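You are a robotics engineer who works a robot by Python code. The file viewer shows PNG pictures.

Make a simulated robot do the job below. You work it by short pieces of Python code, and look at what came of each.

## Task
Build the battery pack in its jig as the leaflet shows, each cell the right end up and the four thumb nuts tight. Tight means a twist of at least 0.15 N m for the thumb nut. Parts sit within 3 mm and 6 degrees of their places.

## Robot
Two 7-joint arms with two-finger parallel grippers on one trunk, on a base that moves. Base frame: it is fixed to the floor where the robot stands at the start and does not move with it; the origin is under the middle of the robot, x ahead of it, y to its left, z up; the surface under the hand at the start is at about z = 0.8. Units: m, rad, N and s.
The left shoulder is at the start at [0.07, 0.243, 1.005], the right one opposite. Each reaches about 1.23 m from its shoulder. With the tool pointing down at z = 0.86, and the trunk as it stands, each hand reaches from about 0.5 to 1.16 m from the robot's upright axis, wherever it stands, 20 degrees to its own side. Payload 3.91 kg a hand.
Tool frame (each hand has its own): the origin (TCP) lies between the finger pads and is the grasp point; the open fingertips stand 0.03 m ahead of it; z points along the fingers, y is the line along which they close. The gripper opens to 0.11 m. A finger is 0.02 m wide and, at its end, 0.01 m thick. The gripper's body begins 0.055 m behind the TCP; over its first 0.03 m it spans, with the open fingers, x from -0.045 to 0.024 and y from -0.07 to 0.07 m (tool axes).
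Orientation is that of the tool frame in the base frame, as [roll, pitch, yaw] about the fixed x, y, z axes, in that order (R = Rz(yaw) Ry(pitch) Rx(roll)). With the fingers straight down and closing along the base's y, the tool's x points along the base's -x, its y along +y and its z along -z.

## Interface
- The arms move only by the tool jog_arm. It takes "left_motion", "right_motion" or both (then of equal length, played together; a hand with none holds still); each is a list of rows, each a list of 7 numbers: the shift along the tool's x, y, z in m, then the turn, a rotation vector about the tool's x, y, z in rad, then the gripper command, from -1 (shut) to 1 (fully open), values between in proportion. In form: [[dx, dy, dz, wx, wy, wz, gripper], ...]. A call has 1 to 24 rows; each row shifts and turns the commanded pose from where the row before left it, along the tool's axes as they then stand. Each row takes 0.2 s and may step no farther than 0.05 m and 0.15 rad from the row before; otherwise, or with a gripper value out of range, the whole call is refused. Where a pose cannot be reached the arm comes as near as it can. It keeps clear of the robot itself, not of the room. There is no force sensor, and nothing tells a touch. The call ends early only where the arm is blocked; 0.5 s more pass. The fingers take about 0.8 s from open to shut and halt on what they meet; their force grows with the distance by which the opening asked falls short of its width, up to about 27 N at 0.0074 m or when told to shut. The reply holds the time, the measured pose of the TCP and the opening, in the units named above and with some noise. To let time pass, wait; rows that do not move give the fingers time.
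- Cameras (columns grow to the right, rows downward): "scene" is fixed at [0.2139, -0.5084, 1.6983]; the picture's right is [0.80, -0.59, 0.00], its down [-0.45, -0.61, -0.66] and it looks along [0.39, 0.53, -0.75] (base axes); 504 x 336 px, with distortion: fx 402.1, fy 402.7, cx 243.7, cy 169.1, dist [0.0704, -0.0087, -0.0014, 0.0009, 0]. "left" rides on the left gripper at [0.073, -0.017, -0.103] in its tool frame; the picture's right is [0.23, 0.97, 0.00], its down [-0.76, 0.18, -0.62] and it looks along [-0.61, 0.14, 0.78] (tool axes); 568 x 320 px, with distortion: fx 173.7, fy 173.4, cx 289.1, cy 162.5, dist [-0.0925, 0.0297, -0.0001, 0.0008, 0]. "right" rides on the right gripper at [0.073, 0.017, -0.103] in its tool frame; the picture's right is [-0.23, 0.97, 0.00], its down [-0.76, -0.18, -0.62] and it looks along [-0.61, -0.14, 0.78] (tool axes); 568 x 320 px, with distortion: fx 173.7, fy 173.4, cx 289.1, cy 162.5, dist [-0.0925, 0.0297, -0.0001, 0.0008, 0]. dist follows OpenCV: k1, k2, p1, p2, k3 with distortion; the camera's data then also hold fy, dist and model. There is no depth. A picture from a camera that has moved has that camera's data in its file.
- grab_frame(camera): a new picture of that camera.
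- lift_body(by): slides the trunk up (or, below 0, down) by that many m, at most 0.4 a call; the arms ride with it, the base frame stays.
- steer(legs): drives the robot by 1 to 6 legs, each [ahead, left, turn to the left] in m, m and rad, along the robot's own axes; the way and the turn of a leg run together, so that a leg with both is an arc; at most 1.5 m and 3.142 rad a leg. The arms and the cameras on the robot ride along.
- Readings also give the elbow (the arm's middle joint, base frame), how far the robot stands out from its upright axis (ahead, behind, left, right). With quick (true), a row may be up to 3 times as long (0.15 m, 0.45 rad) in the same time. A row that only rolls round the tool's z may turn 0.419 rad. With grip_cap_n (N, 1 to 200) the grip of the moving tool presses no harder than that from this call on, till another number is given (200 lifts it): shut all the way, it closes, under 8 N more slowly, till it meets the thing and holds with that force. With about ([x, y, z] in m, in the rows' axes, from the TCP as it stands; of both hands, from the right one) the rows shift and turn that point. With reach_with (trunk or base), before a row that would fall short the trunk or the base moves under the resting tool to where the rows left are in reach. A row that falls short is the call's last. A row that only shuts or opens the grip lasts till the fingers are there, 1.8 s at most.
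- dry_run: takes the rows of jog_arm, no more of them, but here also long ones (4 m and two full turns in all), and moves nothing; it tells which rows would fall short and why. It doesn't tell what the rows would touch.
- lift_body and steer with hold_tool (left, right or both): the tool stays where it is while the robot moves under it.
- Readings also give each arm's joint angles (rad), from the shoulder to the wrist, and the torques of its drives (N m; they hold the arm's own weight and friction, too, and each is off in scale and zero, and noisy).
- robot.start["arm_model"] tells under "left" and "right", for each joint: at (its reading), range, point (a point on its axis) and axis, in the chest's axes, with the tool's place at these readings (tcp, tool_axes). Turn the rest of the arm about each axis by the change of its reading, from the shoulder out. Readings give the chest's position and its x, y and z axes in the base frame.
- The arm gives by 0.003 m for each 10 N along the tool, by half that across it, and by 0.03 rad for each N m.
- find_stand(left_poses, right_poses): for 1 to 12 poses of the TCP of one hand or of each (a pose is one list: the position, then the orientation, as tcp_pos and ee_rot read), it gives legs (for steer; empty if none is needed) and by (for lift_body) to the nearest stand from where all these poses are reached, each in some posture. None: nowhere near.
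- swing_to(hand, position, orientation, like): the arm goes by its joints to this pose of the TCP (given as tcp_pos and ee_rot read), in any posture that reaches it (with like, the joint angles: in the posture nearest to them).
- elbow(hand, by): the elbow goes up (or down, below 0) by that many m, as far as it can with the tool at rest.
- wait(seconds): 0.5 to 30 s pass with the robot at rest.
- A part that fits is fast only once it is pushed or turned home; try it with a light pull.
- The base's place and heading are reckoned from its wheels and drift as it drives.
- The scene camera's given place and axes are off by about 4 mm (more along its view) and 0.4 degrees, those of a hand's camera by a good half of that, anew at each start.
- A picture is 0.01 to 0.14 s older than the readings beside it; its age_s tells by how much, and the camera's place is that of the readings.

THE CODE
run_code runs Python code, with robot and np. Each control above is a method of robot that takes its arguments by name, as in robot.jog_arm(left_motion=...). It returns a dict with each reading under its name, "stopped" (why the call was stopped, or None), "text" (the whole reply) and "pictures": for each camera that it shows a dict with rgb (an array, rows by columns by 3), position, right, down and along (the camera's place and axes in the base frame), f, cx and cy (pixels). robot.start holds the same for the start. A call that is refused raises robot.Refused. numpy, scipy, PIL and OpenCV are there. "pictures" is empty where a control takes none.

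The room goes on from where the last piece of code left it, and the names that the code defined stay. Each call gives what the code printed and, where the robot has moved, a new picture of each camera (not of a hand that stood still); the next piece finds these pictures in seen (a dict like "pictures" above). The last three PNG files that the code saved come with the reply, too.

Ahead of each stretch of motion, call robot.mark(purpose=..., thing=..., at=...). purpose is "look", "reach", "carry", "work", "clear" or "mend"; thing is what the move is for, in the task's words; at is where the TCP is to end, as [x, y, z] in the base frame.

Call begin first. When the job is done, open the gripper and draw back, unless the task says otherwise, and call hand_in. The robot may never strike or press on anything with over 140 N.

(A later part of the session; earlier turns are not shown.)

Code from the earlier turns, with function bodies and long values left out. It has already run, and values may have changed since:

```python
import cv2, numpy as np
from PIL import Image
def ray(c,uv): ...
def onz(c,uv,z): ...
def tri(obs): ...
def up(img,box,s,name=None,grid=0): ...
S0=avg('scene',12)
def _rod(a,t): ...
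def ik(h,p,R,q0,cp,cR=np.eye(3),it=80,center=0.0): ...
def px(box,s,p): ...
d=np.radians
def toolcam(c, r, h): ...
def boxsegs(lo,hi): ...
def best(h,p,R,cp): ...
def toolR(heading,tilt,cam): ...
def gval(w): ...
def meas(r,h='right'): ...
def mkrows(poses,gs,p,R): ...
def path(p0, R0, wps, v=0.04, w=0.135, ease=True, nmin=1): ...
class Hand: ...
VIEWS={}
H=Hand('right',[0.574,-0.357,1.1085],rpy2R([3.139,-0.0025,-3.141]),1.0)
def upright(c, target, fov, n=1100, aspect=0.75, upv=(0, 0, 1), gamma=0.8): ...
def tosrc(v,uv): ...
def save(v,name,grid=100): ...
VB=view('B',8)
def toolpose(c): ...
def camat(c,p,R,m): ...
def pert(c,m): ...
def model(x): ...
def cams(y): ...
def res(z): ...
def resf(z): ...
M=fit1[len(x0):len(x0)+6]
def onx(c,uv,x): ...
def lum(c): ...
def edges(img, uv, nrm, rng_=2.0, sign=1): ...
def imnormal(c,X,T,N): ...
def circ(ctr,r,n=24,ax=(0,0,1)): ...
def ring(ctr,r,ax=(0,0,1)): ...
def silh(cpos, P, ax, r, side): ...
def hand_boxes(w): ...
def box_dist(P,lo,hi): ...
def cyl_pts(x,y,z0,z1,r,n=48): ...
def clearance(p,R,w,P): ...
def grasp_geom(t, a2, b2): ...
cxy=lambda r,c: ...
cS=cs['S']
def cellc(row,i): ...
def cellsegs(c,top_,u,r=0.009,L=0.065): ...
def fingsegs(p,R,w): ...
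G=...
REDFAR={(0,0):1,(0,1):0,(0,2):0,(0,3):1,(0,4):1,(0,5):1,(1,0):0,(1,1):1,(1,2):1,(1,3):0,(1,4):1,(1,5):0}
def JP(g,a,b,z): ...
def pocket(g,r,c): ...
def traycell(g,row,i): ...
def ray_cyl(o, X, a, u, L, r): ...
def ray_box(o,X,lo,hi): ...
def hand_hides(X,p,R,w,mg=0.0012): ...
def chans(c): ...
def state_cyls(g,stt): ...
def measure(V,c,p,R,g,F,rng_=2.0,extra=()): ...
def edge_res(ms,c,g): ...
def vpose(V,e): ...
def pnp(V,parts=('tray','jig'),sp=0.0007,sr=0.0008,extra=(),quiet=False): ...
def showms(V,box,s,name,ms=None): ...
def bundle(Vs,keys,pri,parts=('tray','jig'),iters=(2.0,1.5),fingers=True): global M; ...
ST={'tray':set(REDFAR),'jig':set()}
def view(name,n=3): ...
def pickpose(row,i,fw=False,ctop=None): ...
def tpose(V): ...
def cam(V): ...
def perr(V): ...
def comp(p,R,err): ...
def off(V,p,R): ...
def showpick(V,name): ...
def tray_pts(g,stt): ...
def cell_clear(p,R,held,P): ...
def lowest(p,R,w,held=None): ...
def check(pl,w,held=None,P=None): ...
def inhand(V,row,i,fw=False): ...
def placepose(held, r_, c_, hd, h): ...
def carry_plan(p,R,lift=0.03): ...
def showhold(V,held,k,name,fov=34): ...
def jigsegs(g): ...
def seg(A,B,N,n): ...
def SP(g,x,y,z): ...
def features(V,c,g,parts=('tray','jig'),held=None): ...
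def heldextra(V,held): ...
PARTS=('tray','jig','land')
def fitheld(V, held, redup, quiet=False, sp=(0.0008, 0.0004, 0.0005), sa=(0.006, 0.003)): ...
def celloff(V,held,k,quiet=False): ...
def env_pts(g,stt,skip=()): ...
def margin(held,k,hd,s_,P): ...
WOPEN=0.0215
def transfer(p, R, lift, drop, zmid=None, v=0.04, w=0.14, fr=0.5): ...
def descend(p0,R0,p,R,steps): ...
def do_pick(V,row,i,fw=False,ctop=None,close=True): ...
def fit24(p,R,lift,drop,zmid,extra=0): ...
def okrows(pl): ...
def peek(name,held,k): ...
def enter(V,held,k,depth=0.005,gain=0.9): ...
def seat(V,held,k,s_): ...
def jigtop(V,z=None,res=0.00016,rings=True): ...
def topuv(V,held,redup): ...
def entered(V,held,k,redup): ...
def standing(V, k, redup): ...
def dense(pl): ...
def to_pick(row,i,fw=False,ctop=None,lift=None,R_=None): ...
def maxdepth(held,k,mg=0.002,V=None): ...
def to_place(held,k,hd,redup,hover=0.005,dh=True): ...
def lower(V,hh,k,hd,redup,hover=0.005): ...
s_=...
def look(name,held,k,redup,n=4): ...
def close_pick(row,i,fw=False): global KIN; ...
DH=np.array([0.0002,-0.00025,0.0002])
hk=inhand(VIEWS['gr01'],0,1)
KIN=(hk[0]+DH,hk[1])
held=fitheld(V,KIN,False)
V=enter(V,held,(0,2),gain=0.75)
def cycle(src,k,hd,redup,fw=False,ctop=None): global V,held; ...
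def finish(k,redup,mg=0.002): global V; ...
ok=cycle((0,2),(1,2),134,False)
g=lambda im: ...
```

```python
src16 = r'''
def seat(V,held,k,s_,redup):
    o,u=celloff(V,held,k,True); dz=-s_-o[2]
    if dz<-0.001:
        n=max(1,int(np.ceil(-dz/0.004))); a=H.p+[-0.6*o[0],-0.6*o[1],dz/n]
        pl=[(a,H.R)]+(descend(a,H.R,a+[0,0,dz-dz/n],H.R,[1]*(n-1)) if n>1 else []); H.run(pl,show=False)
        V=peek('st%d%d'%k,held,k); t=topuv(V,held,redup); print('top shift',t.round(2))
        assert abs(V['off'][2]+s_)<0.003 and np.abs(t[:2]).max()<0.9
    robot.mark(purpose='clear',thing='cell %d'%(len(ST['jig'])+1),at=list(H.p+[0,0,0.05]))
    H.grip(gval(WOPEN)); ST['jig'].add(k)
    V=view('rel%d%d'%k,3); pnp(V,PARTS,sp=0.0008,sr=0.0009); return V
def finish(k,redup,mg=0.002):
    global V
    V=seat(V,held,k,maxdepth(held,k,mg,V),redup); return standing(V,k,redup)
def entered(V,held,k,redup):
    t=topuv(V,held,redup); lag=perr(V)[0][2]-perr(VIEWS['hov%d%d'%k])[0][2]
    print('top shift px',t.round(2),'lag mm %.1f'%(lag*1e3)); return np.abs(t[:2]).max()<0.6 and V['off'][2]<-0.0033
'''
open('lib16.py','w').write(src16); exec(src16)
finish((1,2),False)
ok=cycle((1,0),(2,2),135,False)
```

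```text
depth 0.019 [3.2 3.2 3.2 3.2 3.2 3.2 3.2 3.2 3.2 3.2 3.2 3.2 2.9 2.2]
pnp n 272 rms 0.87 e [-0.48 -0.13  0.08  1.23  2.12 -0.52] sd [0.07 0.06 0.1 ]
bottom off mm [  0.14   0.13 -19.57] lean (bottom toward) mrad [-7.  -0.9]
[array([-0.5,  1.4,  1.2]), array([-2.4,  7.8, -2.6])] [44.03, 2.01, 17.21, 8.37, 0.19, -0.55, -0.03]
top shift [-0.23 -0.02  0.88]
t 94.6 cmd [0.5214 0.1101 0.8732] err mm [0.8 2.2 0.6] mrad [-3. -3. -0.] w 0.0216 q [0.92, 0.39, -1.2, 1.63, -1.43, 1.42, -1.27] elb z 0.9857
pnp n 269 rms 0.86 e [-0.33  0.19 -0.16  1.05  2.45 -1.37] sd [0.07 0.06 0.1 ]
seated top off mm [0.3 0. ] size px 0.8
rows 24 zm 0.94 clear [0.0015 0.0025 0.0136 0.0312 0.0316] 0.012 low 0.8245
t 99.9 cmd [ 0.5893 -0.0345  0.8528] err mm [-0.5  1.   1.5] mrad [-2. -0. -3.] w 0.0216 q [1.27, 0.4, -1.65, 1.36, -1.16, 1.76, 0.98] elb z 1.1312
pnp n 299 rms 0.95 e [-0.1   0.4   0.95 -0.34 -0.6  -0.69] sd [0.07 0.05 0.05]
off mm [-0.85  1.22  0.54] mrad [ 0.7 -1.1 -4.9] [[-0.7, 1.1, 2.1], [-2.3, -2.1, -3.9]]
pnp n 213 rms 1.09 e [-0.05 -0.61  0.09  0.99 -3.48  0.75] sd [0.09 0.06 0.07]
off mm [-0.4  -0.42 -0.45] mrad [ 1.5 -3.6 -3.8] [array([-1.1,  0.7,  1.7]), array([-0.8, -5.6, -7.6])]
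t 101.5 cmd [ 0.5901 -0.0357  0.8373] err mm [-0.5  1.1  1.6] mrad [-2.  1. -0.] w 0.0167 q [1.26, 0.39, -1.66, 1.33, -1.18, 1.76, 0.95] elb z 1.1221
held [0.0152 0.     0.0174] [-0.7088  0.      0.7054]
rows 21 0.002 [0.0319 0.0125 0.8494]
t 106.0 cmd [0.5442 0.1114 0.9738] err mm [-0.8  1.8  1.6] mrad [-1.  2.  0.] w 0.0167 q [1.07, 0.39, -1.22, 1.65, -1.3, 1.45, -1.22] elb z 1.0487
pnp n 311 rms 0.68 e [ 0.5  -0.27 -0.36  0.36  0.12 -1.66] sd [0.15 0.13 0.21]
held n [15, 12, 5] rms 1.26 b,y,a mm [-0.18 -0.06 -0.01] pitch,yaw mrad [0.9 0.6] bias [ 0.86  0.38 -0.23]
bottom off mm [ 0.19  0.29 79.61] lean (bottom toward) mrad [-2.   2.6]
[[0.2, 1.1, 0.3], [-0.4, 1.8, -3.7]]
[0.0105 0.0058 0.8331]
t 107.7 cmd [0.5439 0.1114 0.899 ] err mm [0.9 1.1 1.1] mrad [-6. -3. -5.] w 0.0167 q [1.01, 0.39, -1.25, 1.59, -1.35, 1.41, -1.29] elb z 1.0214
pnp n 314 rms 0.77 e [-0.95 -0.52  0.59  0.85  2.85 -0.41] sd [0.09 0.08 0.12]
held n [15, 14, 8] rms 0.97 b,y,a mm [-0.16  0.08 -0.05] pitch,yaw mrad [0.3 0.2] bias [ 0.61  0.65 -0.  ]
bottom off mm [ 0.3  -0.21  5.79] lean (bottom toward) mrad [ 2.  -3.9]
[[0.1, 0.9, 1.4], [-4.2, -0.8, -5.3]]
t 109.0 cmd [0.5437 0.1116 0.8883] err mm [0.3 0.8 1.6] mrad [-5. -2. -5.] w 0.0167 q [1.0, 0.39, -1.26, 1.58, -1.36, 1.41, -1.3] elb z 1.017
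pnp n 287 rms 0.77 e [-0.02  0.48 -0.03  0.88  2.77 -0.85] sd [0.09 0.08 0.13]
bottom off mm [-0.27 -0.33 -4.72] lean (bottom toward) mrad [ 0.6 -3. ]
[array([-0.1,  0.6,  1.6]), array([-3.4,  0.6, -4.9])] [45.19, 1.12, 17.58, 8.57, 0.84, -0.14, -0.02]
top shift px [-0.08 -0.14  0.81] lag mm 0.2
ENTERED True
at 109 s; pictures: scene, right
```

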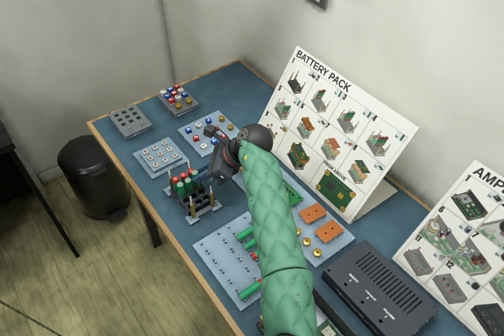

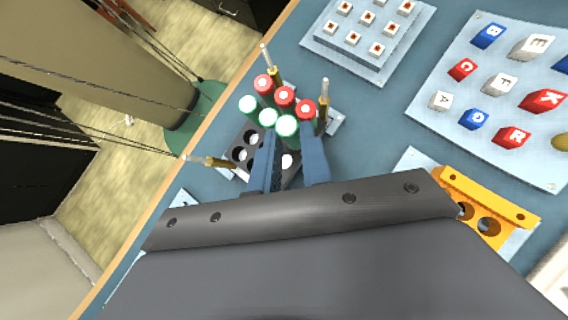

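```python
finish((2,2),False)
ct=camat(VB,np.zeros(3),np.eye(3),M)
def onzt(c,uv,z):
    dd=ray(c,uv)[0]; return c['position']+dd*(z-c['position'][2])/dd[2]
print([onzt(ct,uv,-0.055).round(4) for uv in [(141,249),(424,169),(160,212),(455,212)]])
a=up(VIEWS['at04']['rgb'],(340,40,568,200),4,None,20); b=up(VIEWS['pre03']['rgb'],(340,40,568,200),4,None,20)
Image.fromarray(np.vstack([a,b])).save('a.png'); up(S0['rgb'],(250,270,345,336),10,'b.png',10)
```

```text
depth 0.019 [2.7 2.5 2.5 2.5 2.5 2.5 2.5 2.5 2.5 2.5 2.5 2.5 2.5 2.5]
pnp n 288 rms 0.87 e [-0.1   0.22 -0.75  0.9   3.1  -0.46] sd [0.08 0.07 0.12]
bottom off mm [ -0.14  -0.75 -19.55] lean (bottom toward) mrad [ 0.1 -3.5]
[array([-0.1,  0. ,  1.1]), array([-3.9,  1.1, -4.6])] [45.83, 0.37, 17.72, 8.35, 0.81, 0.05, 0.0]
top shift [-0.18 -0.15  0.87]
t 110.9 cmd [0.5438 0.1118 0.874 ] err mm [-0.   2.   1.5] mrad [-5. -0. -5.] w 0.0216 q [1.0, 0.38, -1.28, 1.57, -1.36, 1.39, -1.32] elb z 1.0146
pnp n 281 rms 0.84 e [-0.22 -0.87 -0.17  0.8   3.62  0.15] sd [0.08 0.06 0.12]
seated top off mm [-0.2 -0.1] size px 0.95
[array([-0.0137, -0.1049, -0.055 ]), array([ 0.0202,  0.0569, -0.055 ]), array([ 0.0194, -0.0618, -0.055 ]), array([-0.015 ,  0.0811, -0.055 ])]
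at 111 s; pictures: scene, right, a.png, b.png
```

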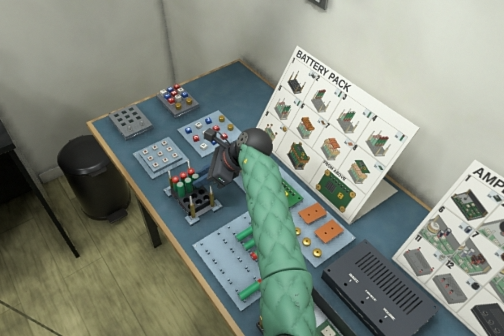

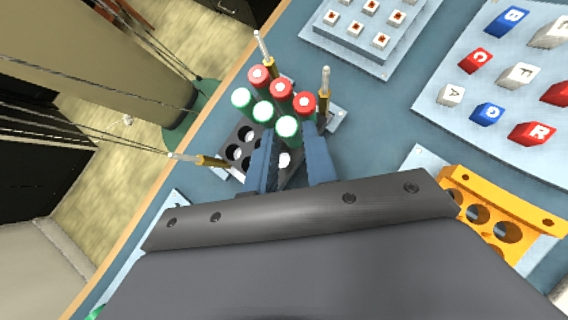

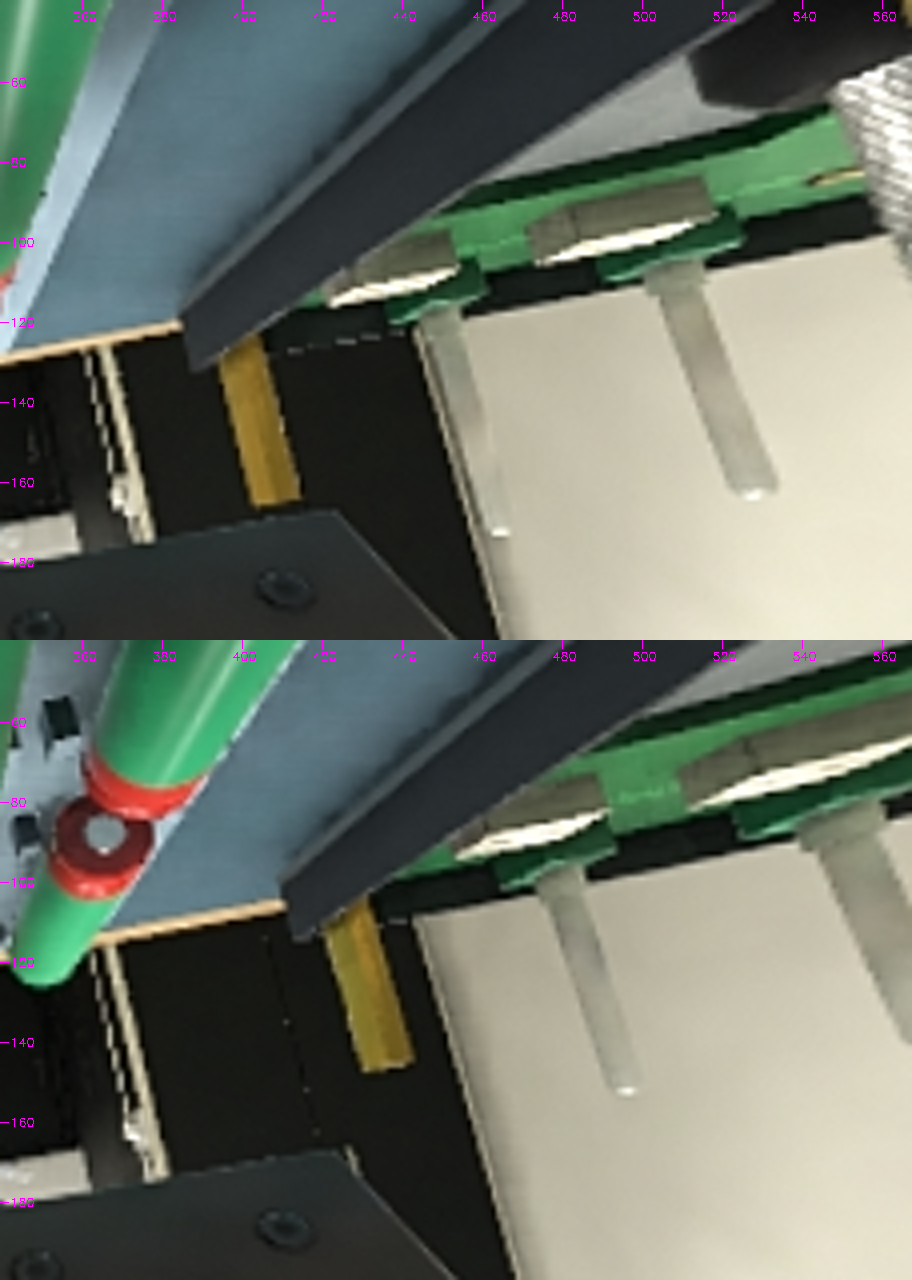

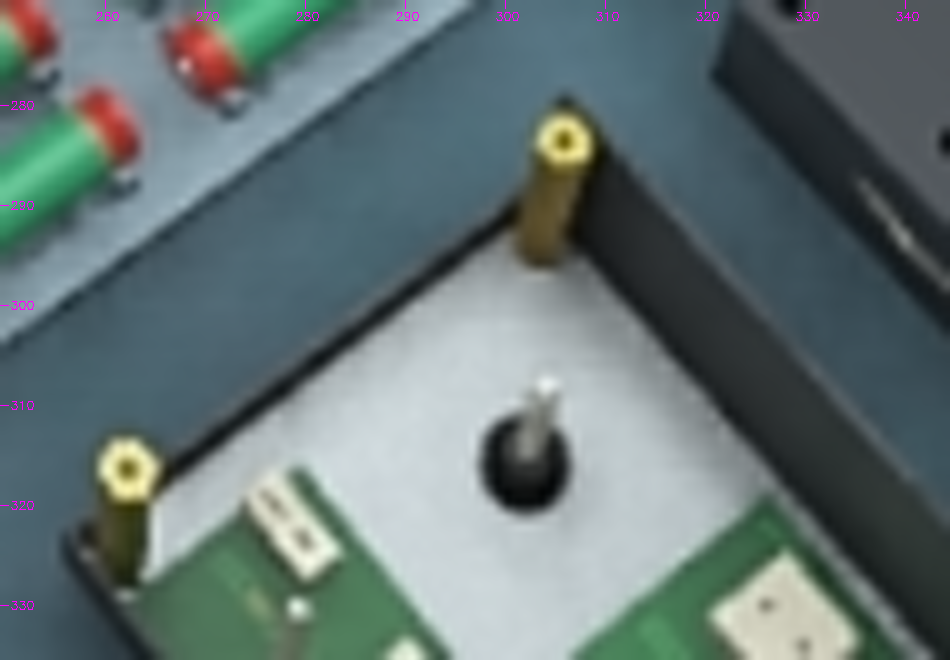

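```python
Xn,e=tri([(cam(VIEWS['at04']),px((340,40),4,(277,502))),(cam(VIEWS['pre03']),px((340,40),4,(388,1068-640))),(cS,px((250,270),10,(128,468)))]); print(Xn,e)
Xf=onz(cS,px((250,270),10,(563,140)),Xn[2]); print(Xf)
Pc=np.vstack([cyl_pts(q[0],q[1],0.82,Xn[2],0.006,16) for q in (Xn,Xf)]+[cyl_pts(*onz(cS,px((250,270),10,(548,385)),0.85)[:2],0.82,0.86,0.004,12)])
for k in [(0,5),(1,5),(1,4)]:
    p,R=pickpose(*k); print(k,clearance(p,R,0.0218,Pc))
```

```text
[ 0.44075598 -0.27395647  0.86249052] [array([-0.71,  0.58]), array([-1.44,  0.05]), array([0.86, 0.4 ])]
[ 0.56109114 -0.27302843  0.86249052]
(0, 5) 0.005629758395370499
(1, 5) 0.04963248574279111
(1, 4) 0.06886768945689098
at 111 s; pictures: none, as the robot has not moved
```

```python
_tray_pts=tray_pts
def tray_pts(g,stt): return np.vstack([_tray_pts(g,stt),Pc])
ERRPICK=[np.array([0.0,-0.0008,0.0015]),np.array([-0.004,-0.002,0.0])]
ok=cycle((0,5),(0,3),81,True)
```

```text
rows 24 zm 0.95 clear [0.0013 0.0018 0.0151 0.0346 0.0379] 0.0184 low 0.8246
t 116.0 cmd [ 0.5051 -0.1946  0.8529] err mm [-1.   0.4  2.5] mrad [-4. -5.  2.] w 0.0216 q [1.23, 0.73, -1.64, 1.66, -1.23, 1.76, 0.96] elb z 1.1424
pnp n 136 rms 0.64 e [ 0.51 -0.95  0.98 -0.11  0.87 -1.09] sd [0.08 0.05 0.1 ]
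off mm [ 0.48 -0.81  0.88] mrad [-0.2 -2.7  2.2] [[0.5, -1.6, 2.4], [-4.2, -4.7, 2.2]]
pnp n 134 rms 1.14 e [ 0.03 -0.75  0.13  0.53  0.2  -1.38] sd [0.07 0.05 0.09]
off mm [-1.05  0.95 -0.99] mrad [ 0.7 -2.  -6.3] [array([-0.6, -0.7,  1.4]), array([-3.5, -6.7, -4. ])]
t 118.2 cmd [ 0.5046 -0.1938  0.837 ] err mm [-0.2  0.7  2. ] mrad [-4. -4. -1.] w 0.0162 q [1.21, 0.72, -1.64, 1.65, -1.24, 1.74, 0.95] elb z 1.1305
held [0.0164 0.     0.0165] [-0.7073  0.      0.7069]
rows 17 0.01 [0.0448 0.0149 0.8496]
t 122.2 cmd [0.4761 0.0804 0.9723] err mm [0.4 1.3 1. ] mrad [ 0. -1. -3.] w 0.0162 q [1.12, 0.65, -1.43, 2.12, -1.97, 0.85, 0.02] elb z 1.0942
pnp n 277 rms 0.76 e [-0.4   0.72  0.07  0.05 -1.62  0.37] sd [0.17 0.14 0.25]
held n [16, 12, 6, 7, 6] rms 1.00 b,y,a mm [-1.14  0.    0.21] pitch,yaw mrad [2.7 2.8] bias [-0.27 -0.55 -0.36]
bottom off mm [-0.12  0.19 80.57] lean (bottom toward) mrad [7.6 6. ]
[[-0.5, 1.7, 1.5], [1.8, -4.5, -3.7]]
[0.0093 0.0058 0.8331]
t 123.9 cmd [0.4767 0.0806 0.8966] err mm [-0.9  1.9  0.5] mrad [-4. -4.  1.] w 0.0162 q [1.04, 0.64, -1.48, 2.06, -2.04, 0.78, -0.03] elb z 1.0587
pnp n 242 rms 0.75 e [ 0.01  0.55 -0.07  1.28 -1.07 -1.92] sd [0.09 0.09 0.22]
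held n [16, 16, 4, 7, 6] rms 0.63 b,y,a mm [-1.17 -0.03  0.2 ] pitch,yaw mrad [1.9 2.2] bias [-0.29 -0.56 -0.35]
bottom off mm [-0.18  0.2   3.61] lean (bottom toward) mrad [ 0.1 -3.1]
[[-0.6, 2.2, 0.4], [-0.7, -5.3, -1.9]]
t 125.1 cmd [0.4768 0.0804 0.888 ] err mm [-1.7  2.4  1.5] mrad [-3. -0.  1.] w 0.0162 q [1.03, 0.64, -1.48, 2.05, -2.03, 0.78, -0.04] elb z 1.0543
pnp n 229 rms 0.88 e [ 0.16  0.23 -0.32  0.14 -0.28 -0.55] sd [0.07 0.08 0.16]
bottom off mm [-0.89 -0.31 -3.99] lean (bottom toward) mrad [-4.3 -2.4]
[array([-1.1,  1.8,  1.4]), array([ 0.1, -0.9, -0.2])] [38.5, 5.56, 17.77, 6.46, -0.25, -0.53, -0.09]
top shift px [-0.04  0.05 -0.22] lag mm 1.0
ENTERED True
at 125 s; pictures: scene, right
```

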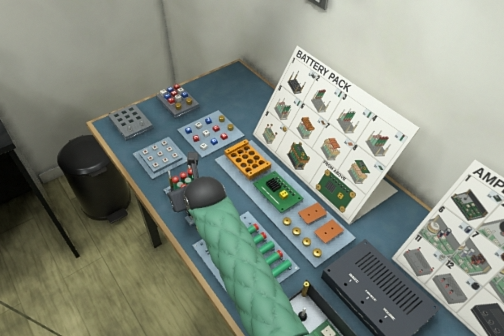

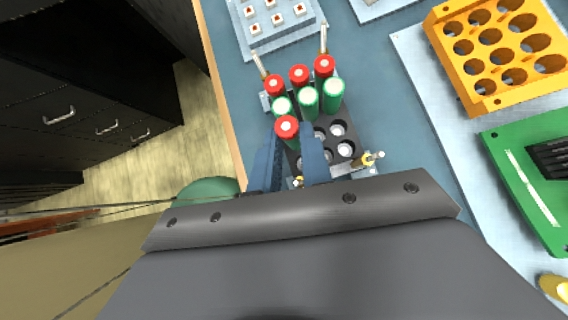

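```python
finish((0,3),True)
ERRPICK=[np.array([-0.0006,0.0003,0.0018]),np.array([-0.002,-0.003,-0.003])]
ok=cycle((1,2),(1,3),130,True)
```

```text
depth 0.019 [6.7 6.7 6.7 6.7 6.7 6.7 6.7 6.6 6.6 6.6 6.6 6.6 6.6 6.6]
pnp n 196 rms 0.82 e [-1.54  0.9   0.12  0.39  0.07  0.44] sd [0.06 0.07 0.15]
bottom off mm [ -0.42   0.05 -19.59] lean (bottom toward) mrad [-5.8 -3.6]
[array([-1.1,  2. ,  0.9]), array([-1.1,  0.7,  0.4])] [39.33, 6.2, 18.45, 6.73, -0.23, -0.51, -0.12]
top shift [-0.04  0.03 -0.27]
t 127.0 cmd [0.4773 0.0806 0.873 ] err mm [-0.6  0.9  1.5] mrad [-0. -4.  3.] w 0.0215 q [1.02, 0.64, -1.48, 2.03, -2.05, 0.76, -0.06] elb z 1.0469
pnp n 198 rms 0.87 e [-0.05  0.86 -0.82  0.47 -0.12 -0.55] sd [0.07 0.08 0.17]
seated top off mm [0.1 0.2] size px -0.24
rows 20 zm 0.94 clear [0.     0.0006 0.0124 0.0301 0.0295] 0.0161 low 0.8243
t 132.0 cmd [ 0.59   -0.0992  0.8526] err mm [-0.5  1.1  1.9] mrad [ 1. -4.  1.] w 0.0215 q [1.28, 0.5, -1.66, 1.4, -1.18, 1.78, 0.92] elb z 1.14
pnp n 226 rms 0.90 e [ 0.28 -0.79  0.13 -0.34 -0.22  0.93] sd [0.09 0.06 0.06]
off mm [ 0.62 -0.27  0.1 ] mrad [ 3.5 -3.1  4.1] [[0.0, 0.0, 1.9], [1.5, -6.1, 1.1]]
pnp n 179 rms 1.32 e [ 0.37 -1.06  0.12  3.23  0.6   0.32] sd [0.1  0.06 0.09]
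off mm [-0.07 -0.03 -0.28] mrad [-1.4  5.   4.4] [array([-0. , -0. ,  1.6]), array([ 0.1, -1. ,  5.5])]
t 133.8 cmd [ 0.5894 -0.0989  0.8375] err mm [-0.4  0.8  1.8] mrad [-5. -0.  5.] w 0.0166 q [1.26, 0.48, -1.67, 1.38, -1.18, 1.77, 0.91] elb z 1.1324
held [0.0155 0.     0.0174] [-0.7021  0.      0.712 ]
rows 21 -0.006 [0.0316 0.0164 0.8477]
t 138.6 cmd [0.5188 0.0859 0.9738] err mm [-0.6  3.2  1. ] mrad [ 1. -3.  3.] w 0.0166 q [1.07, 0.48, -1.24, 1.77, -1.31, 1.36, -1.12] elb z 1.0559
pnp n 280 rms 0.74 e [ 0.15 -0.45 -0.13  0.27 -0.01 -0.14] sd [0.15 0.15 0.25]
held n [16, 16, 4, 5, 4] rms 0.74 b,y,a mm [-0.21 -0.07  0.09] pitch,yaw mrad [0.4 0.1] bias [ 0.05 -0.43 -0.04]
bottom off mm [-0.3   1.35 79.96] lean (bottom toward) mrad [2.4 4.2]
[[-0.5, 2.2, 0.8], [1.8, -2.6, 1.3]]
[0.0077 0.0058 0.8331]
t 140.3 cmd [0.519  0.0852 0.8989] err mm [-1.2  0.5  1.7] mrad [ 2. -3. -1.] w 0.0166 q [1.0, 0.48, -1.28, 1.71, -1.36, 1.31, -1.2] elb z 1.0258
pnp n 247 rms 0.79 e [ 0.59  0.25  0.07  0.89  2.64 -0.59] sd [0.1  0.09 0.16]
held n [16, 13, 5, 7, 6] rms 1.00 b,y,a mm [-0.19 -0.05  0.03] pitch,yaw mrad [ 0.1 -0.1] bias [ 0.05 -0.25  0.1 ]
bottom off mm [-0.47 -0.42  5.99] lean (bottom toward) mrad [-0.7  2.8]
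[[-0.8, 1.0, 1.7], [3.4, -0.7, -3.2]]
t 141.5 cmd [0.5194 0.0856 0.8879] err mm [-1.4  0.4  2. ] mrad [ 2. -3. -1.] w 0.0166 q [0.99, 0.47, -1.28, 1.7, -1.37, 1.31, -1.21] elb z 1.0199
pnp n 234 rms 0.83 e [-0.61  0.13 -0.37  0.28  1.16 -1.37] sd [0.09 0.08 0.13]
bottom off mm [-0.72  0.12 -5.22] lean (bottom toward) mrad [-0.1  1.7]
[array([-1.5,  1.2,  1.5]), array([ 2.3, -1.4, -3.5])] [43.14, 3.21, 18.17, 8.28, 0.86, -0.19, -0.05]
top shift px [-0.04 -0.01  0.12] lag mm -0.2
ENTERED True
at 142 s; pictures: scene, right
```

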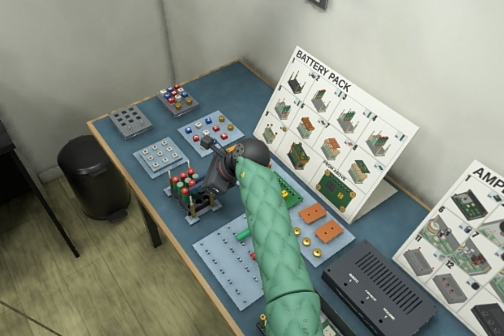

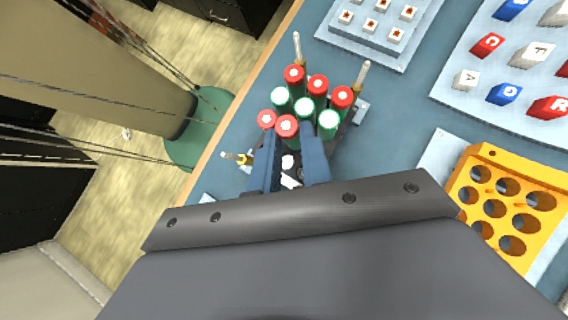

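```python
finish((1,3),True,0.0015)
ERRPICK=[np.array([-0.0003,-0.0005,0.0018]),np.array([-0.002,-0.004,0.0])]
ERRPLACE=[np.array([-0.0004,0.0010,0.0011]),np.array([-0.002,0.0,-0.004])]
ok=cycle((1,4),(2,3),141.5,True)
```

```text
depth 0.006 [1.7 1.4 1.4 1.4 1.4 1.4 1.4 1.4 1.4 1.4 1.4 1.4 1.4 1.4]
t 142.1 cmd [0.5194 0.0856 0.8879] err mm [0.  1.4 1.8] mrad [ 2. -2. -4.] w 0.0217 q [0.99, 0.47, -1.28, 1.7, -1.37, 1.31, -1.21] elb z 1.0192
pnp n 234 rms 0.84 e [-0.63  0.07  0.03  0.38  0.55 -0.54] sd [0.09 0.08 0.14]
seated top off mm [ 0.2 -0.1] size px -0.02
rows 24 zm 0.95 clear [0.0034 0.0095 0.0246 0.0337 0.0335] 0.0174 low 0.8244
t 147.3 cmd [ 0.5897 -0.1627  0.8526] err mm [-0.8  0.7  1.9] mrad [-0. -3. -2.] w 0.0217 q [1.27, 0.58, -1.65, 1.42, -1.2, 1.8, 0.87] elb z 1.1436
pnp n 194 rms 0.96 e [ 0.74 -0.48  0.49 -0.27 -0.05  0.87] sd [0.15 0.06 0.08]
off mm [ 1.13  0.95 -0.82] mrad [ 1.4 -0.7 -0.8] [[0.8, 0.4, 1.0], [-0.6, -4.7, -0.8]]
pnp n 162 rms 1.14 e [ 0.28 -0.77  0.77 -0.03 -0.08  1.01] sd [0.16 0.06 0.07]
off mm [-1.52 -0.65  0.87] mrad [ 3.  -0.6 -1.8] [array([-0.7, -0.2,  1.9]), array([ 2.5, -5.3, -2.6])]
t 148.9 cmd [ 0.5886 -0.1637  0.8384] err mm [-1.   0.7  1.5] mrad [ 1. -4. -3.] w 0.0168 q [1.26, 0.58, -1.66, 1.42, -1.21, 1.79, 0.86] elb z 1.135
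held [0.018  0.     0.0174] [-0.7069  0.      0.7074]
rows 22 0.01 [0.0333 0.0155 0.8486]
t 153.9 cmd [0.5478 0.0879 0.9716] err mm [-2.8  1.8  1.9] mrad [ 1. -7. -0.] w 0.0168 q [1.08, 0.4, -1.21, 1.63, -1.27, 1.53, -1.32] elb z 1.0546
pnp n 317 rms 0.70 e [ 0.92 -0.16 -0.57 -1.57  0.29 -2.32] sd [0.15 0.15 0.26]
held n [16, 15, 7, 5, 5] rms 1.02 b,y,a mm [-0.23 -0.07  0.04] pitch,yaw mrad [-0.9  0.4] bias [ 0.13 -0.6   0.01]
bottom off mm [-0.31  1.05 80.7 ] lean (bottom toward) mrad [7.2 2.9]
[[-1.3, 2.1, 1.9], [1.1, -6.3, -4.5]]
[0.0045 0.0058 0.8331]
t 155.3 cmd [0.5482 0.0875 0.8961] err mm [-0.9  1.7  2.4] mrad [-4. -7. -3.] w 0.0168 q [1.01, 0.39, -1.25, 1.57, -1.32, 1.5, -1.4] elb z 1.0247
pnp n 266 rms 0.76 e [-0.12 -0.44  0.44  0.76  2.6  -1.65] sd [0.11 0.08 0.13]
held n [16, 11, 5, 7, 6] rms 0.99 b,y,a mm [-0.25 -0.12  0.04] pitch,yaw mrad [1.1 0.1] bias [-0.04 -0.06  0.06]
bottom off mm [-0.02 -0.44  5.38] lean (bottom toward) mrad [-1.8 -2.3]
[[-0.9, 1.4, 2.0], [-3.4, -3.8, -4.9]]
t 156.7 cmd [0.5483 0.0879 0.8857] err mm [-0.9  1.   1. ] mrad [-5. -6. -2.] w 0.0168 q [1.0, 0.39, -1.25, 1.56, -1.33, 1.5, -1.41] elb z 1.017
pnp n 251 rms 0.84 e [-0.36  0.11  0.12  0.02  3.63 -0.35] sd [0.1  0.08 0.13]
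bottom off mm [-0.67  0.23 -5.54] lean (bottom toward) mrad [-2.6 -3.6]
[array([-1.5,  1.8,  1.5]), array([-4.7, -3. , -4. ])] [45.59, 0.1, 17.33, 8.57, 0.87, -0.17, -0.01]
top shift px [-0.01  0.05  0.02] lag mm -0.5
ENTERED True
at 157 s; pictures: scene, right
```

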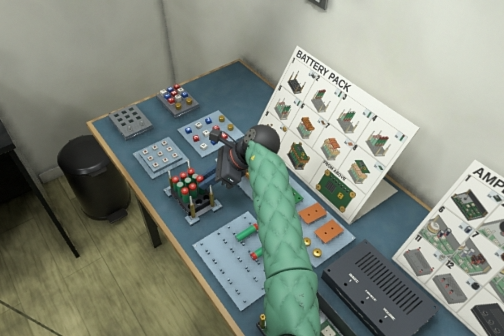

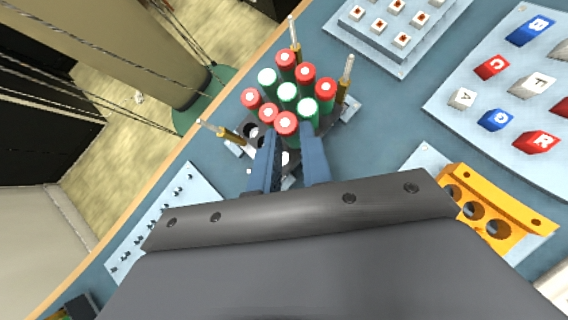

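```python
finish((2,3),True,0.0011)
ERRPICK=[np.array([-0.0002,-0.0004,0.0016]),np.array([-0.001,-0.004,-0.001])]
ERRPLACE=[np.array([-0.0007,0.0015,0.0012]),np.array([-0.001,-0.003,-0.003])]
ok=cycle((1,5),(0,4),72,False)
```

```text
depth 0.019 [2.5 2.5 2.6 2.6 2.6 2.6 2.6 2.6 2.6 2.6 2.6 2.6 2.6 2.6]
pnp n 233 rms 0.85 e [-0.55  0.61 -0.01 -0.22  4.27 -0.74] sd [0.08 0.07 0.12]
bottom off mm [ -0.55   0.28 -19.3 ] lean (bottom toward) mrad [-3.7 -3.4]
[array([-1.7,  2. ,  1.1]), array([-4.5, -1.9, -4.5])] [45.53, 0.41, 18.04, 8.63, 0.99, -0.03, -0.04]
top shift [-0.03  0.05  0.05]
t 158.3 cmd [0.5487 0.0877 0.8723] err mm [-0.6  1.4  0.5] mrad [-1.  2. -2.] w 0.0214 q [0.99, 0.39, -1.26, 1.54, -1.33, 1.49, -1.43] elb z 1.0152
pnp n 230 rms 0.77 e [-0.89  0.2  -0.04 -0.42  4.4  -0.64] sd [0.08 0.06 0.14]
seated top off mm [0.2 0.2] size px -0.1
rows 24 zm 0.94 clear [0.0015 0.0023 0.0094 0.0202 0.0202] 0.0159 low 0.8246
t 163.6 cmd [ 0.5897 -0.195   0.8528] err mm [-2.1 -0.4  3.6] mrad [-1. -6.  1.] w 0.0214 q [1.3, 0.62, -1.69, 1.44, -1.19, 1.8, 0.83] elb z 1.1557
pnp n 184 rms 0.92 e [ 0.6  -0.68  0.08  0.08  0.34  0.7 ] sd [0.17 0.08 0.11]
off mm [-0.54 -0.3   1.39] mrad [-0.3 -2.1  3.7] [[-0.7, -0.7, 3.0], [-1.3, -6.1, 2.7]]
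pnp n 167 rms 1.22 e [ 0.63 -0.89  0.14  1.53  0.64  0.46] sd [0.21 0.1  0.1 ]
off mm [-0.21 -0.76 -1.37] mrad [ 1.3  0.4 -5.4] [array([-1. , -1.5,  1.6]), array([-0. , -5.7, -2.7])]
NOT CLOSED
at 165 s; pictures: scene, right
```

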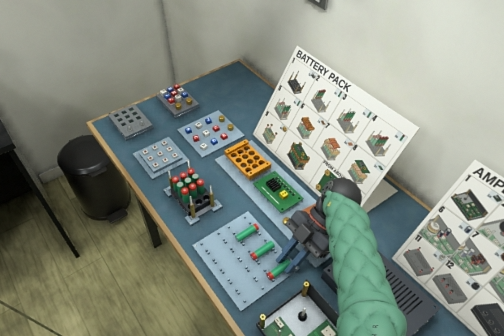

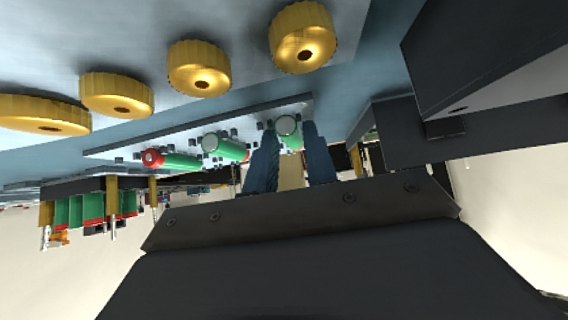

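```python
H.go([(H.p+[0.0,0.0005,0.0009],H.R)],show=False)
held=close_pick(1,5)
k=(0,4)
V,held=to_place(held,k,72,False)
assert np.abs(V['off'][:2]).max()<0.002
V=enter(V,held,k,gain=0.8); ok=entered(V,held,k,False); print(ok)
```

```text
t 166.2 cmd [ 0.5902 -0.1942  0.8373] err mm [-1.5 -0.   1.8] mrad [-2. -4. -5.] w 0.0166 q [1.28, 0.62, -1.7, 1.42, -1.2, 1.78, 0.82] elb z 1.1457
held [0.0153 0.     0.018 ] [-0.7066  0.      0.7076]
rows 17 0.002 [0.0495 0.0114 0.8478]
t 170.1 cmd [0.473  0.0562 0.9738] err mm [-0.6  1.5  2.5] mrad [ 4. -2. -4.] w 0.0166 q [1.18, 0.7, -1.51, 2.19, -2.14, 0.82, 0.3] elb z 1.1249
pnp n 304 rms 0.71 e [-1.7   0.29 -0.4   0.35 -1.49 -0.59] sd [0.16 0.14 0.26]
held n [16, 8, 8] rms 0.78 b,y,a mm [-0.11 -0.18 -0.05] pitch,yaw mrad [0.7 0.6] bias [ 0.55  0.61 -0.22]
bottom off mm [-1.51  0.16 80.71] lean (bottom toward) mrad [0.6 5.1]
[[-2.1, 1.4, 1.8], [3.6, -2.8, -5.0]]
[0.0064 0.0056 0.8331]
t 171.5 cmd [0.4746 0.0564 0.8979] err mm [-1.4 -0.1  1.5] mrad [ 1. -8.  2.] w 0.0166 q [1.1, 0.7, -1.57, 2.12, -2.23, 0.74, 0.26] elb z 1.0876
pnp n 244 rms 0.86 e [-0.94  0.9   0.29  1.61 -1.25 -0.06] sd [0.08 0.08 0.21]
held n [15, 14, 8] rms 0.54 b,y,a mm [-0.13 -0.12 -0.08] pitch,yaw mrad [0.  0.3] bias [ 0.52  0.37 -0.02]
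bottom off mm [ 0.8  -0.62  4.19] lean (bottom toward) mrad [ 5.8 -0.6]
[[-1.6, 0.8, 1.2], [3.5, -9.1, 1.7]]
t 173.0 cmd [0.474  0.0569 0.8887] err mm [-1.9  0.8  2.3] mrad [ 2. -7.  1.] w 0.0166 q [1.09, 0.69, -1.57, 2.11, -2.24, 0.74, 0.26] elb z 1.0825
pnp n 226 rms 0.92 e [ 0.06  0.57 -0.66  1.6  -0.65  0.16] sd [0.07 0.07 0.2 ]
bottom off mm [-0.16  0.14 -5.12] lean (bottom toward) mrad [ 4.3 -0.8]
[array([-1.8,  1.1,  1.1]), array([ 3.4, -7.6,  2.1])] [36.74, 5.36, 17.17, 7.84, -0.03, -0.56, -0.02]
top shift px [-0.08 -0.11  0.58] lag mm -0.1
True
at 173 s; pictures: scene, right
```

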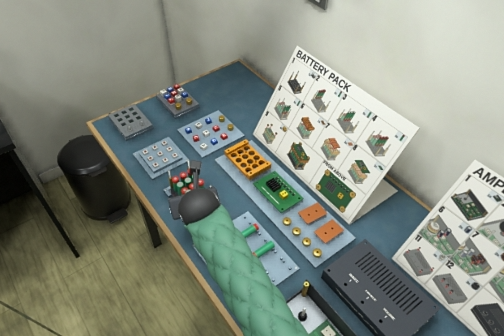

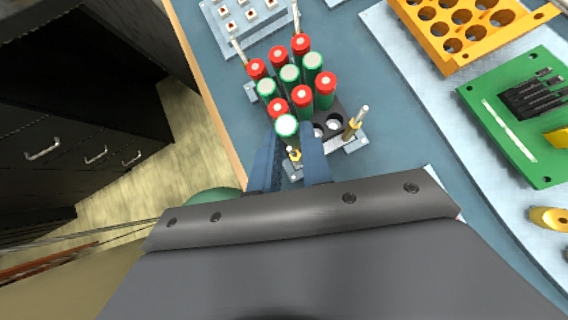

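```python
finish((0,4),False,0.0015)
p,R=pickpose(1,1,True); print(p)
pl=fit24(p+[0,0,0.015],R,0.942-H.p[2],0.016,0.95,2); pl+=descend(*pl[-1],p,R,[0.012,0.019])
print(len(pl),H.dry(pl)); ck=check(dense(pl),WOPEN); print(ck[:,0].round(3),ck[:,2].min())
cp=np.array(H.r['chest position'])+[0.008,0,-0.006]; q=np.array(H.r['right_joint angles'])
for pp,RR in pl:
    q,e,m,pts=ik('right',pp,RR,q,cp,it=14,center=0.1)
    print(q.round(2),round(e,4),pts[3].round(2))
```

```text
depth 0.019 [6.3 5.8 5.2 4.8 4.4 4.1 3.9 3.6 3.4 3.3 3.3 3.3 3.3 3.3]
pnp n 213 rms 0.89 e [-1.15  0.33 -0.44  0.34 -0.11 -0.17] sd [0.06 0.06 0.14]
bottom off mm [  0.08   0.13 -19.02] lean (bottom toward) mrad [3.2 1.2]
[array([-1.5,  1. ,  1. ]), array([ 5.4, -6.5,  4.5])] [37.35, 7.13, 17.04, 6.58, -0.11, -0.32, -0.14]
top shift [-0.16 -0.11  0.65]
t 175.1 cmd [0.4741 0.0568 0.8748] err mm [-1.1  0.8  1.3] mrad [ 3. -2. -4.] w 0.0217 q [1.07, 0.69, -1.57, 2.1, -2.25, 0.72, 0.25] elb z 1.0751
pnp n 217 rms 0.88 e [-1.1   0.22 -0.26  1.3  -0.58  1.54] sd [0.06 0.06 0.16]
seated top off mm [0.1 0. ] size px 0.45
[ 0.52212311 -0.06673915  0.83942474]
22 every row is in reach
[-0.     0.001  0.007  0.016  0.018  0.021  0.02   0.02   0.019  0.02
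  0.022  0.024  0.026  0.028  0.03   0.034  0.039  0.044  0.05   0.052
  0.053  0.055  0.057  0.059  0.06   0.062  0.063  0.065  0.067  0.07
  0.064  0.058  0.052  0.046  0.04   0.035  0.03   0.024  0.022  0.02
  0.015  0.01   0.003  0.002] 0.81114047231717
[ 1.07  0.69 -1.55  2.12 -2.21  0.75  0.25] 0.0 [ 0.33 -0.56  1.07]
[ 1.11  0.7  -1.51  2.15 -2.16  0.8   0.25] 0.0 [ 0.34 -0.56  1.09]
[ 1.15  0.69 -1.53  2.16 -2.13  0.85  0.17] 0.0 [ 0.35 -0.56  1.1 ]
[ 1.19  0.68 -1.55  2.15 -2.11  0.9   0.07] 0.0 [ 0.35 -0.55  1.12]
[ 1.22  0.68 -1.57  2.15 -2.1   0.95 -0.03] 0.0 [ 0.36 -0.55  1.13]
[ 1.26  0.67 -1.6   2.15 -2.09  1.   -0.13] 0.0 [ 0.37 -0.55  1.15]
[ 1.29  0.67 -1.62  2.15 -2.09  1.04 -0.23] 0.0 [ 0.37 -0.55  1.16]
[ 1.32  0.67 -1.65  2.16 -2.1   1.09 -0.33] 0.0 [ 0.38 -0.55  1.17]
[ 1.35  0.66 -1.67  2.16 -2.12  1.13 -0.42] 0.0 [ 0.38 -0.55  1.18]
[ 1.37  0.66 -1.7   2.17 -2.15  1.17 -0.5 ] 0.0 [ 0.38 -0.54  1.19]
[ 1.4   0.66 -1.73  2.17 -2.18  1.21 -0.59] 0.0 [ 0.39 -0.54  1.2 ]
[ 1.42  0.65 -1.76  2.18 -2.22  1.24 -0.67] 0.0 [ 0.39 -0.54  1.21]
[ 1.43  0.64 -1.79  2.18 -2.27  1.27 -0.75] 0.0 [ 0.39 -0.54  1.21]
[ 1.45  0.64 -1.83  2.19 -2.34  1.3  -0.82] 0.0 [ 0.39 -0.53  1.22]
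[ 1.45  0.63 -1.87  2.19 -2.41  1.32 -0.9 ] 0.0 [ 0.4  -0.53  1.22]
[ 1.46  0.63 -1.91  2.19 -2.48  1.33 -0.97] 0.0 [ 0.4  -0.53  1.22]
[ 1.46  0.62 -1.95  2.19 -2.57  1.35 -1.05] 0.0 [ 0.4  -0.53  1.22]
[ 1.45  0.62 -2.    2.18 -2.66  1.36 -1.12] 0.0 [ 0.4  -0.53  1.21]
[ 1.45  0.61 -2.04  2.18 -2.75  1.36 -1.19] 0.0 [ 0.4  -0.52  1.21]
[ 1.44  0.61 -2.05  2.17 -2.79  1.37 -1.23] 0.0 [ 0.4  -0.52  1.21]
[ 1.41  0.61 -2.05  2.16 -2.81  1.36 -1.23] 0.0 [ 0.4  -0.52  1.19]
[ 1.38  0.61 -2.05  2.14 -2.84  1.36 -1.23] 0.0 [ 0.39 -0.52  1.18]
at 175 s; pictures: scene, right
```

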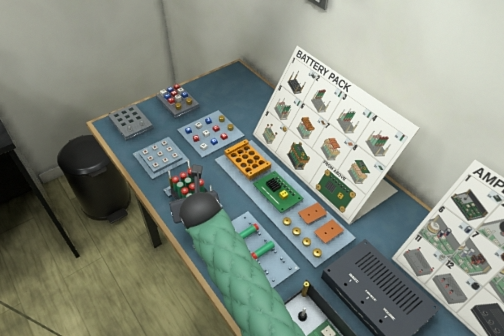

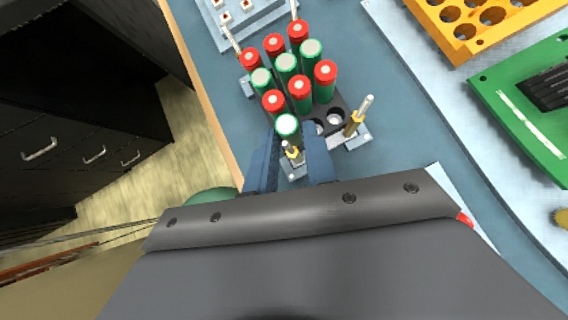

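```python
CT2=grasp_geom(d(45),0.013,-0.0039)[0]
ERRPICK=[np.array([-0.0008,0.0008,0.0015]),np.array([0.0,-0.003,0.0])]
V=to_pick(1,1,True,CT2); showpick(V,'a.png'); showms(V,(100,0,480,200),3,'b.png')
```

```text
rows 22 zm 0.95 clear [-0.0005  0.0007  0.0068  0.0165  0.0183] 0.0193 low 0.8249
t 179.8 cmd [ 0.5229 -0.0675  0.8532] err mm [-2.   1.8  1.1] mrad [ 0. -3.  1.] w 0.0217 q [1.6, 0.51, -2.26, 2.15, -2.78, 1.3, -1.04] elb z 1.2711
pnp n 113 rms 0.64 e [-0.06  0.22  0.38 -0.69  0.   -0.28] sd [0.1  0.07 0.06]
off mm [-0.76  0.66 -0.39] mrad [ 0.4  1.2 -0.5] [[-1.6, 1.5, 1.1], [0.4, -1.8, -0.5]]
at 180 s; pictures: scene, right, a.png, b.png
```

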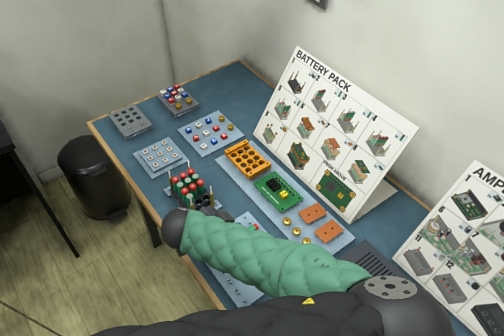

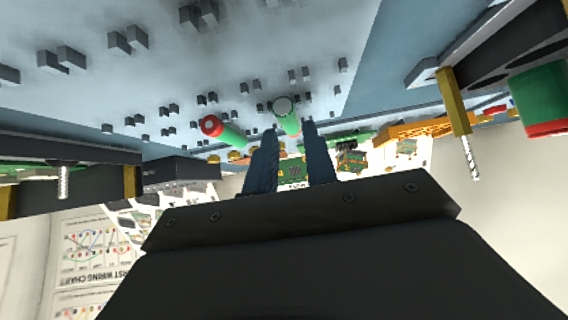

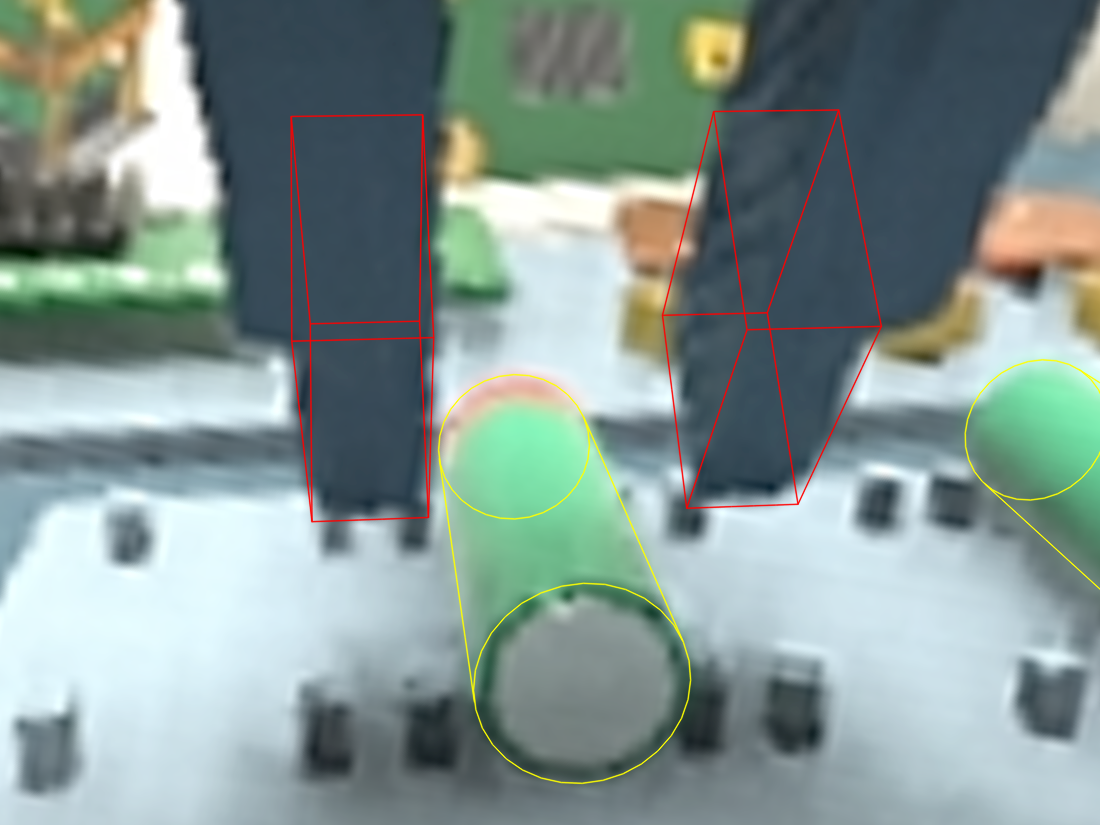

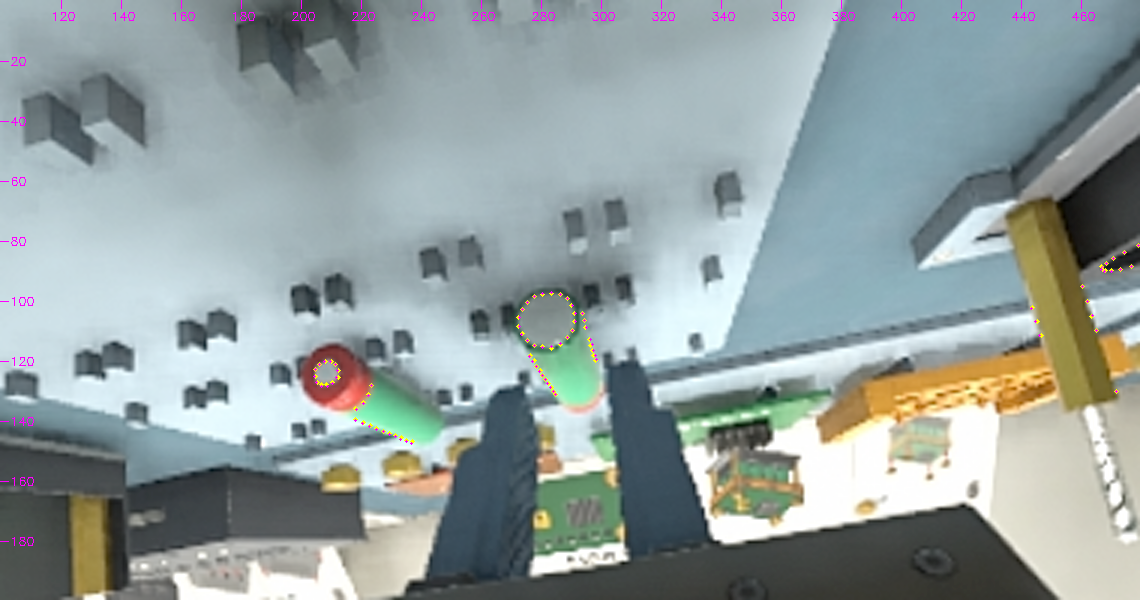

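```python
held=do_pick(V,1,1,True,CT2); k=(1,4)
if held is not None:
    P=env_pts(G,ST); hk=(held[0]+DH,held[1])
    sc=[(round(margin(hk,k,hd,0.012,P)*1e3,1),hd) for hd in range(136,146)]; print(sc); hd=max(sc)[1]
    V,held=to_place(held,k,hd,False)
    assert np.abs(V['off'][:2]).max()<0.002
    V=enter(V,held,k,gain=0.8); ok=entered(V,held,k,False); print(ok)
```

```text
pnp n 91 rms 0.80 e [-0.6  -0.05  0.51 -1.26 -0.04 -0.49] sd [0.11 0.08 0.07]
off mm [-0.24 -0.08  0.7 ] mrad [ 1.1  0.8 -0.3] [array([-1.8,  1.4,  1.8]), array([ 1.4, -1. , -0.8])]
t 181.3 cmd [ 0.5237 -0.0682  0.8386] err mm [-1.9  1.7  1.6] mrad [ 2. -1.  2.] w 0.0166 q [1.57, 0.51, -2.26, 2.14, -2.8, 1.3, -1.03] elb z 1.262
held [0.0167 0.     0.019 ] [-0.7081  0.      0.7061]
[(np.float64(-0.3), 136), (np.float64(0.3), 137), (np.float64(0.9), 138), (np.float64(1.5), 139), (np.float64(2.1), 140), (np.float64(2.7), 141), (np.float64(2.9), 142), (np.float64(2.5), 143), (np.float64(2.2), 144), (np.float64(1.9), 145)]
rows 15 0.002 [0.0504 0.0126 0.8473]
t 184.8 cmd [0.5244 0.0635 0.9734] err mm [-1.9  0.6  2.2] mrad [1. 1. 1.] w 0.0166 q [1.47, 0.5, -1.75, 1.71, -0.89, 1.19, -1.5] elb z 1.2291
pnp n 266 rms 0.68 e [-0.68  1.45 -0.15  0.1   0.05  0.27] sd [0.18 0.18 0.27]
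held n [15, 10] rms 0.47 b,y,a mm [-0.29 -0.06 -0.06] pitch,yaw mrad [0.  0.1] bias [ 0.98  0.71 -0.  ]
bottom off mm [-2.02 -0.81 80.92] lean (bottom toward) mrad [-4.2  2.4]
[[-2.6, 0.8, 1.9], [1.3, 1.2, 0.2]]
[0.0034 0.0058 0.8331]
t 186.3 cmd [0.5254 0.0641 0.8979] err mm [-2.1  0.9  2. ] mrad [-5. -4.  3.] w 0.0166 q [1.4, 0.47, -1.79, 1.65, -0.94, 1.15, -1.56] elb z 1.1926
pnp n 235 rms 0.88 e [-0.24 -0.06 -0.43  0.07  2.51 -1.13] sd [0.11 0.08 0.15]
held n [13, 8, 8] rms 0.71 b,y,a mm [-0.2   0.08 -0.06] pitch,yaw mrad [-0.2  0. ] bias [0.91 0.67 0.04]
bottom off mm [-0.79  0.17  4.81] lean (bottom toward) mrad [ 0.5 -3.8]
[[-2.6, 1.4, 1.5], [-3.2, -0.8, 2.7]]
t 187.6 cmd [0.526  0.064  0.8881] err mm [-2.2  1.   2.5] mrad [-5. -4.  3.] w 0.0166 q [1.4, 0.46, -1.8, 1.64, -0.94, 1.14, -1.57] elb z 1.1873
pnp n 224 rms 0.93 e [-0.66  0.63 -0.94 -0.51  2.52  0.04] sd [0.1  0.08 0.16]
bottom off mm [-0.33  0.48 -5.02] lean (bottom toward) mrad [-0.4 -4.1]
[array([-2.7,  1.9,  1.5]), array([-3.5,  0.1,  2.7])] [48.18, 1.08, 18.89, 2.78, 0.88, 0.09, 0.02]
top shift px [-0.04  0.13  1.03] lag mm -0.0
True
at 188 s; pictures: scene, right
```

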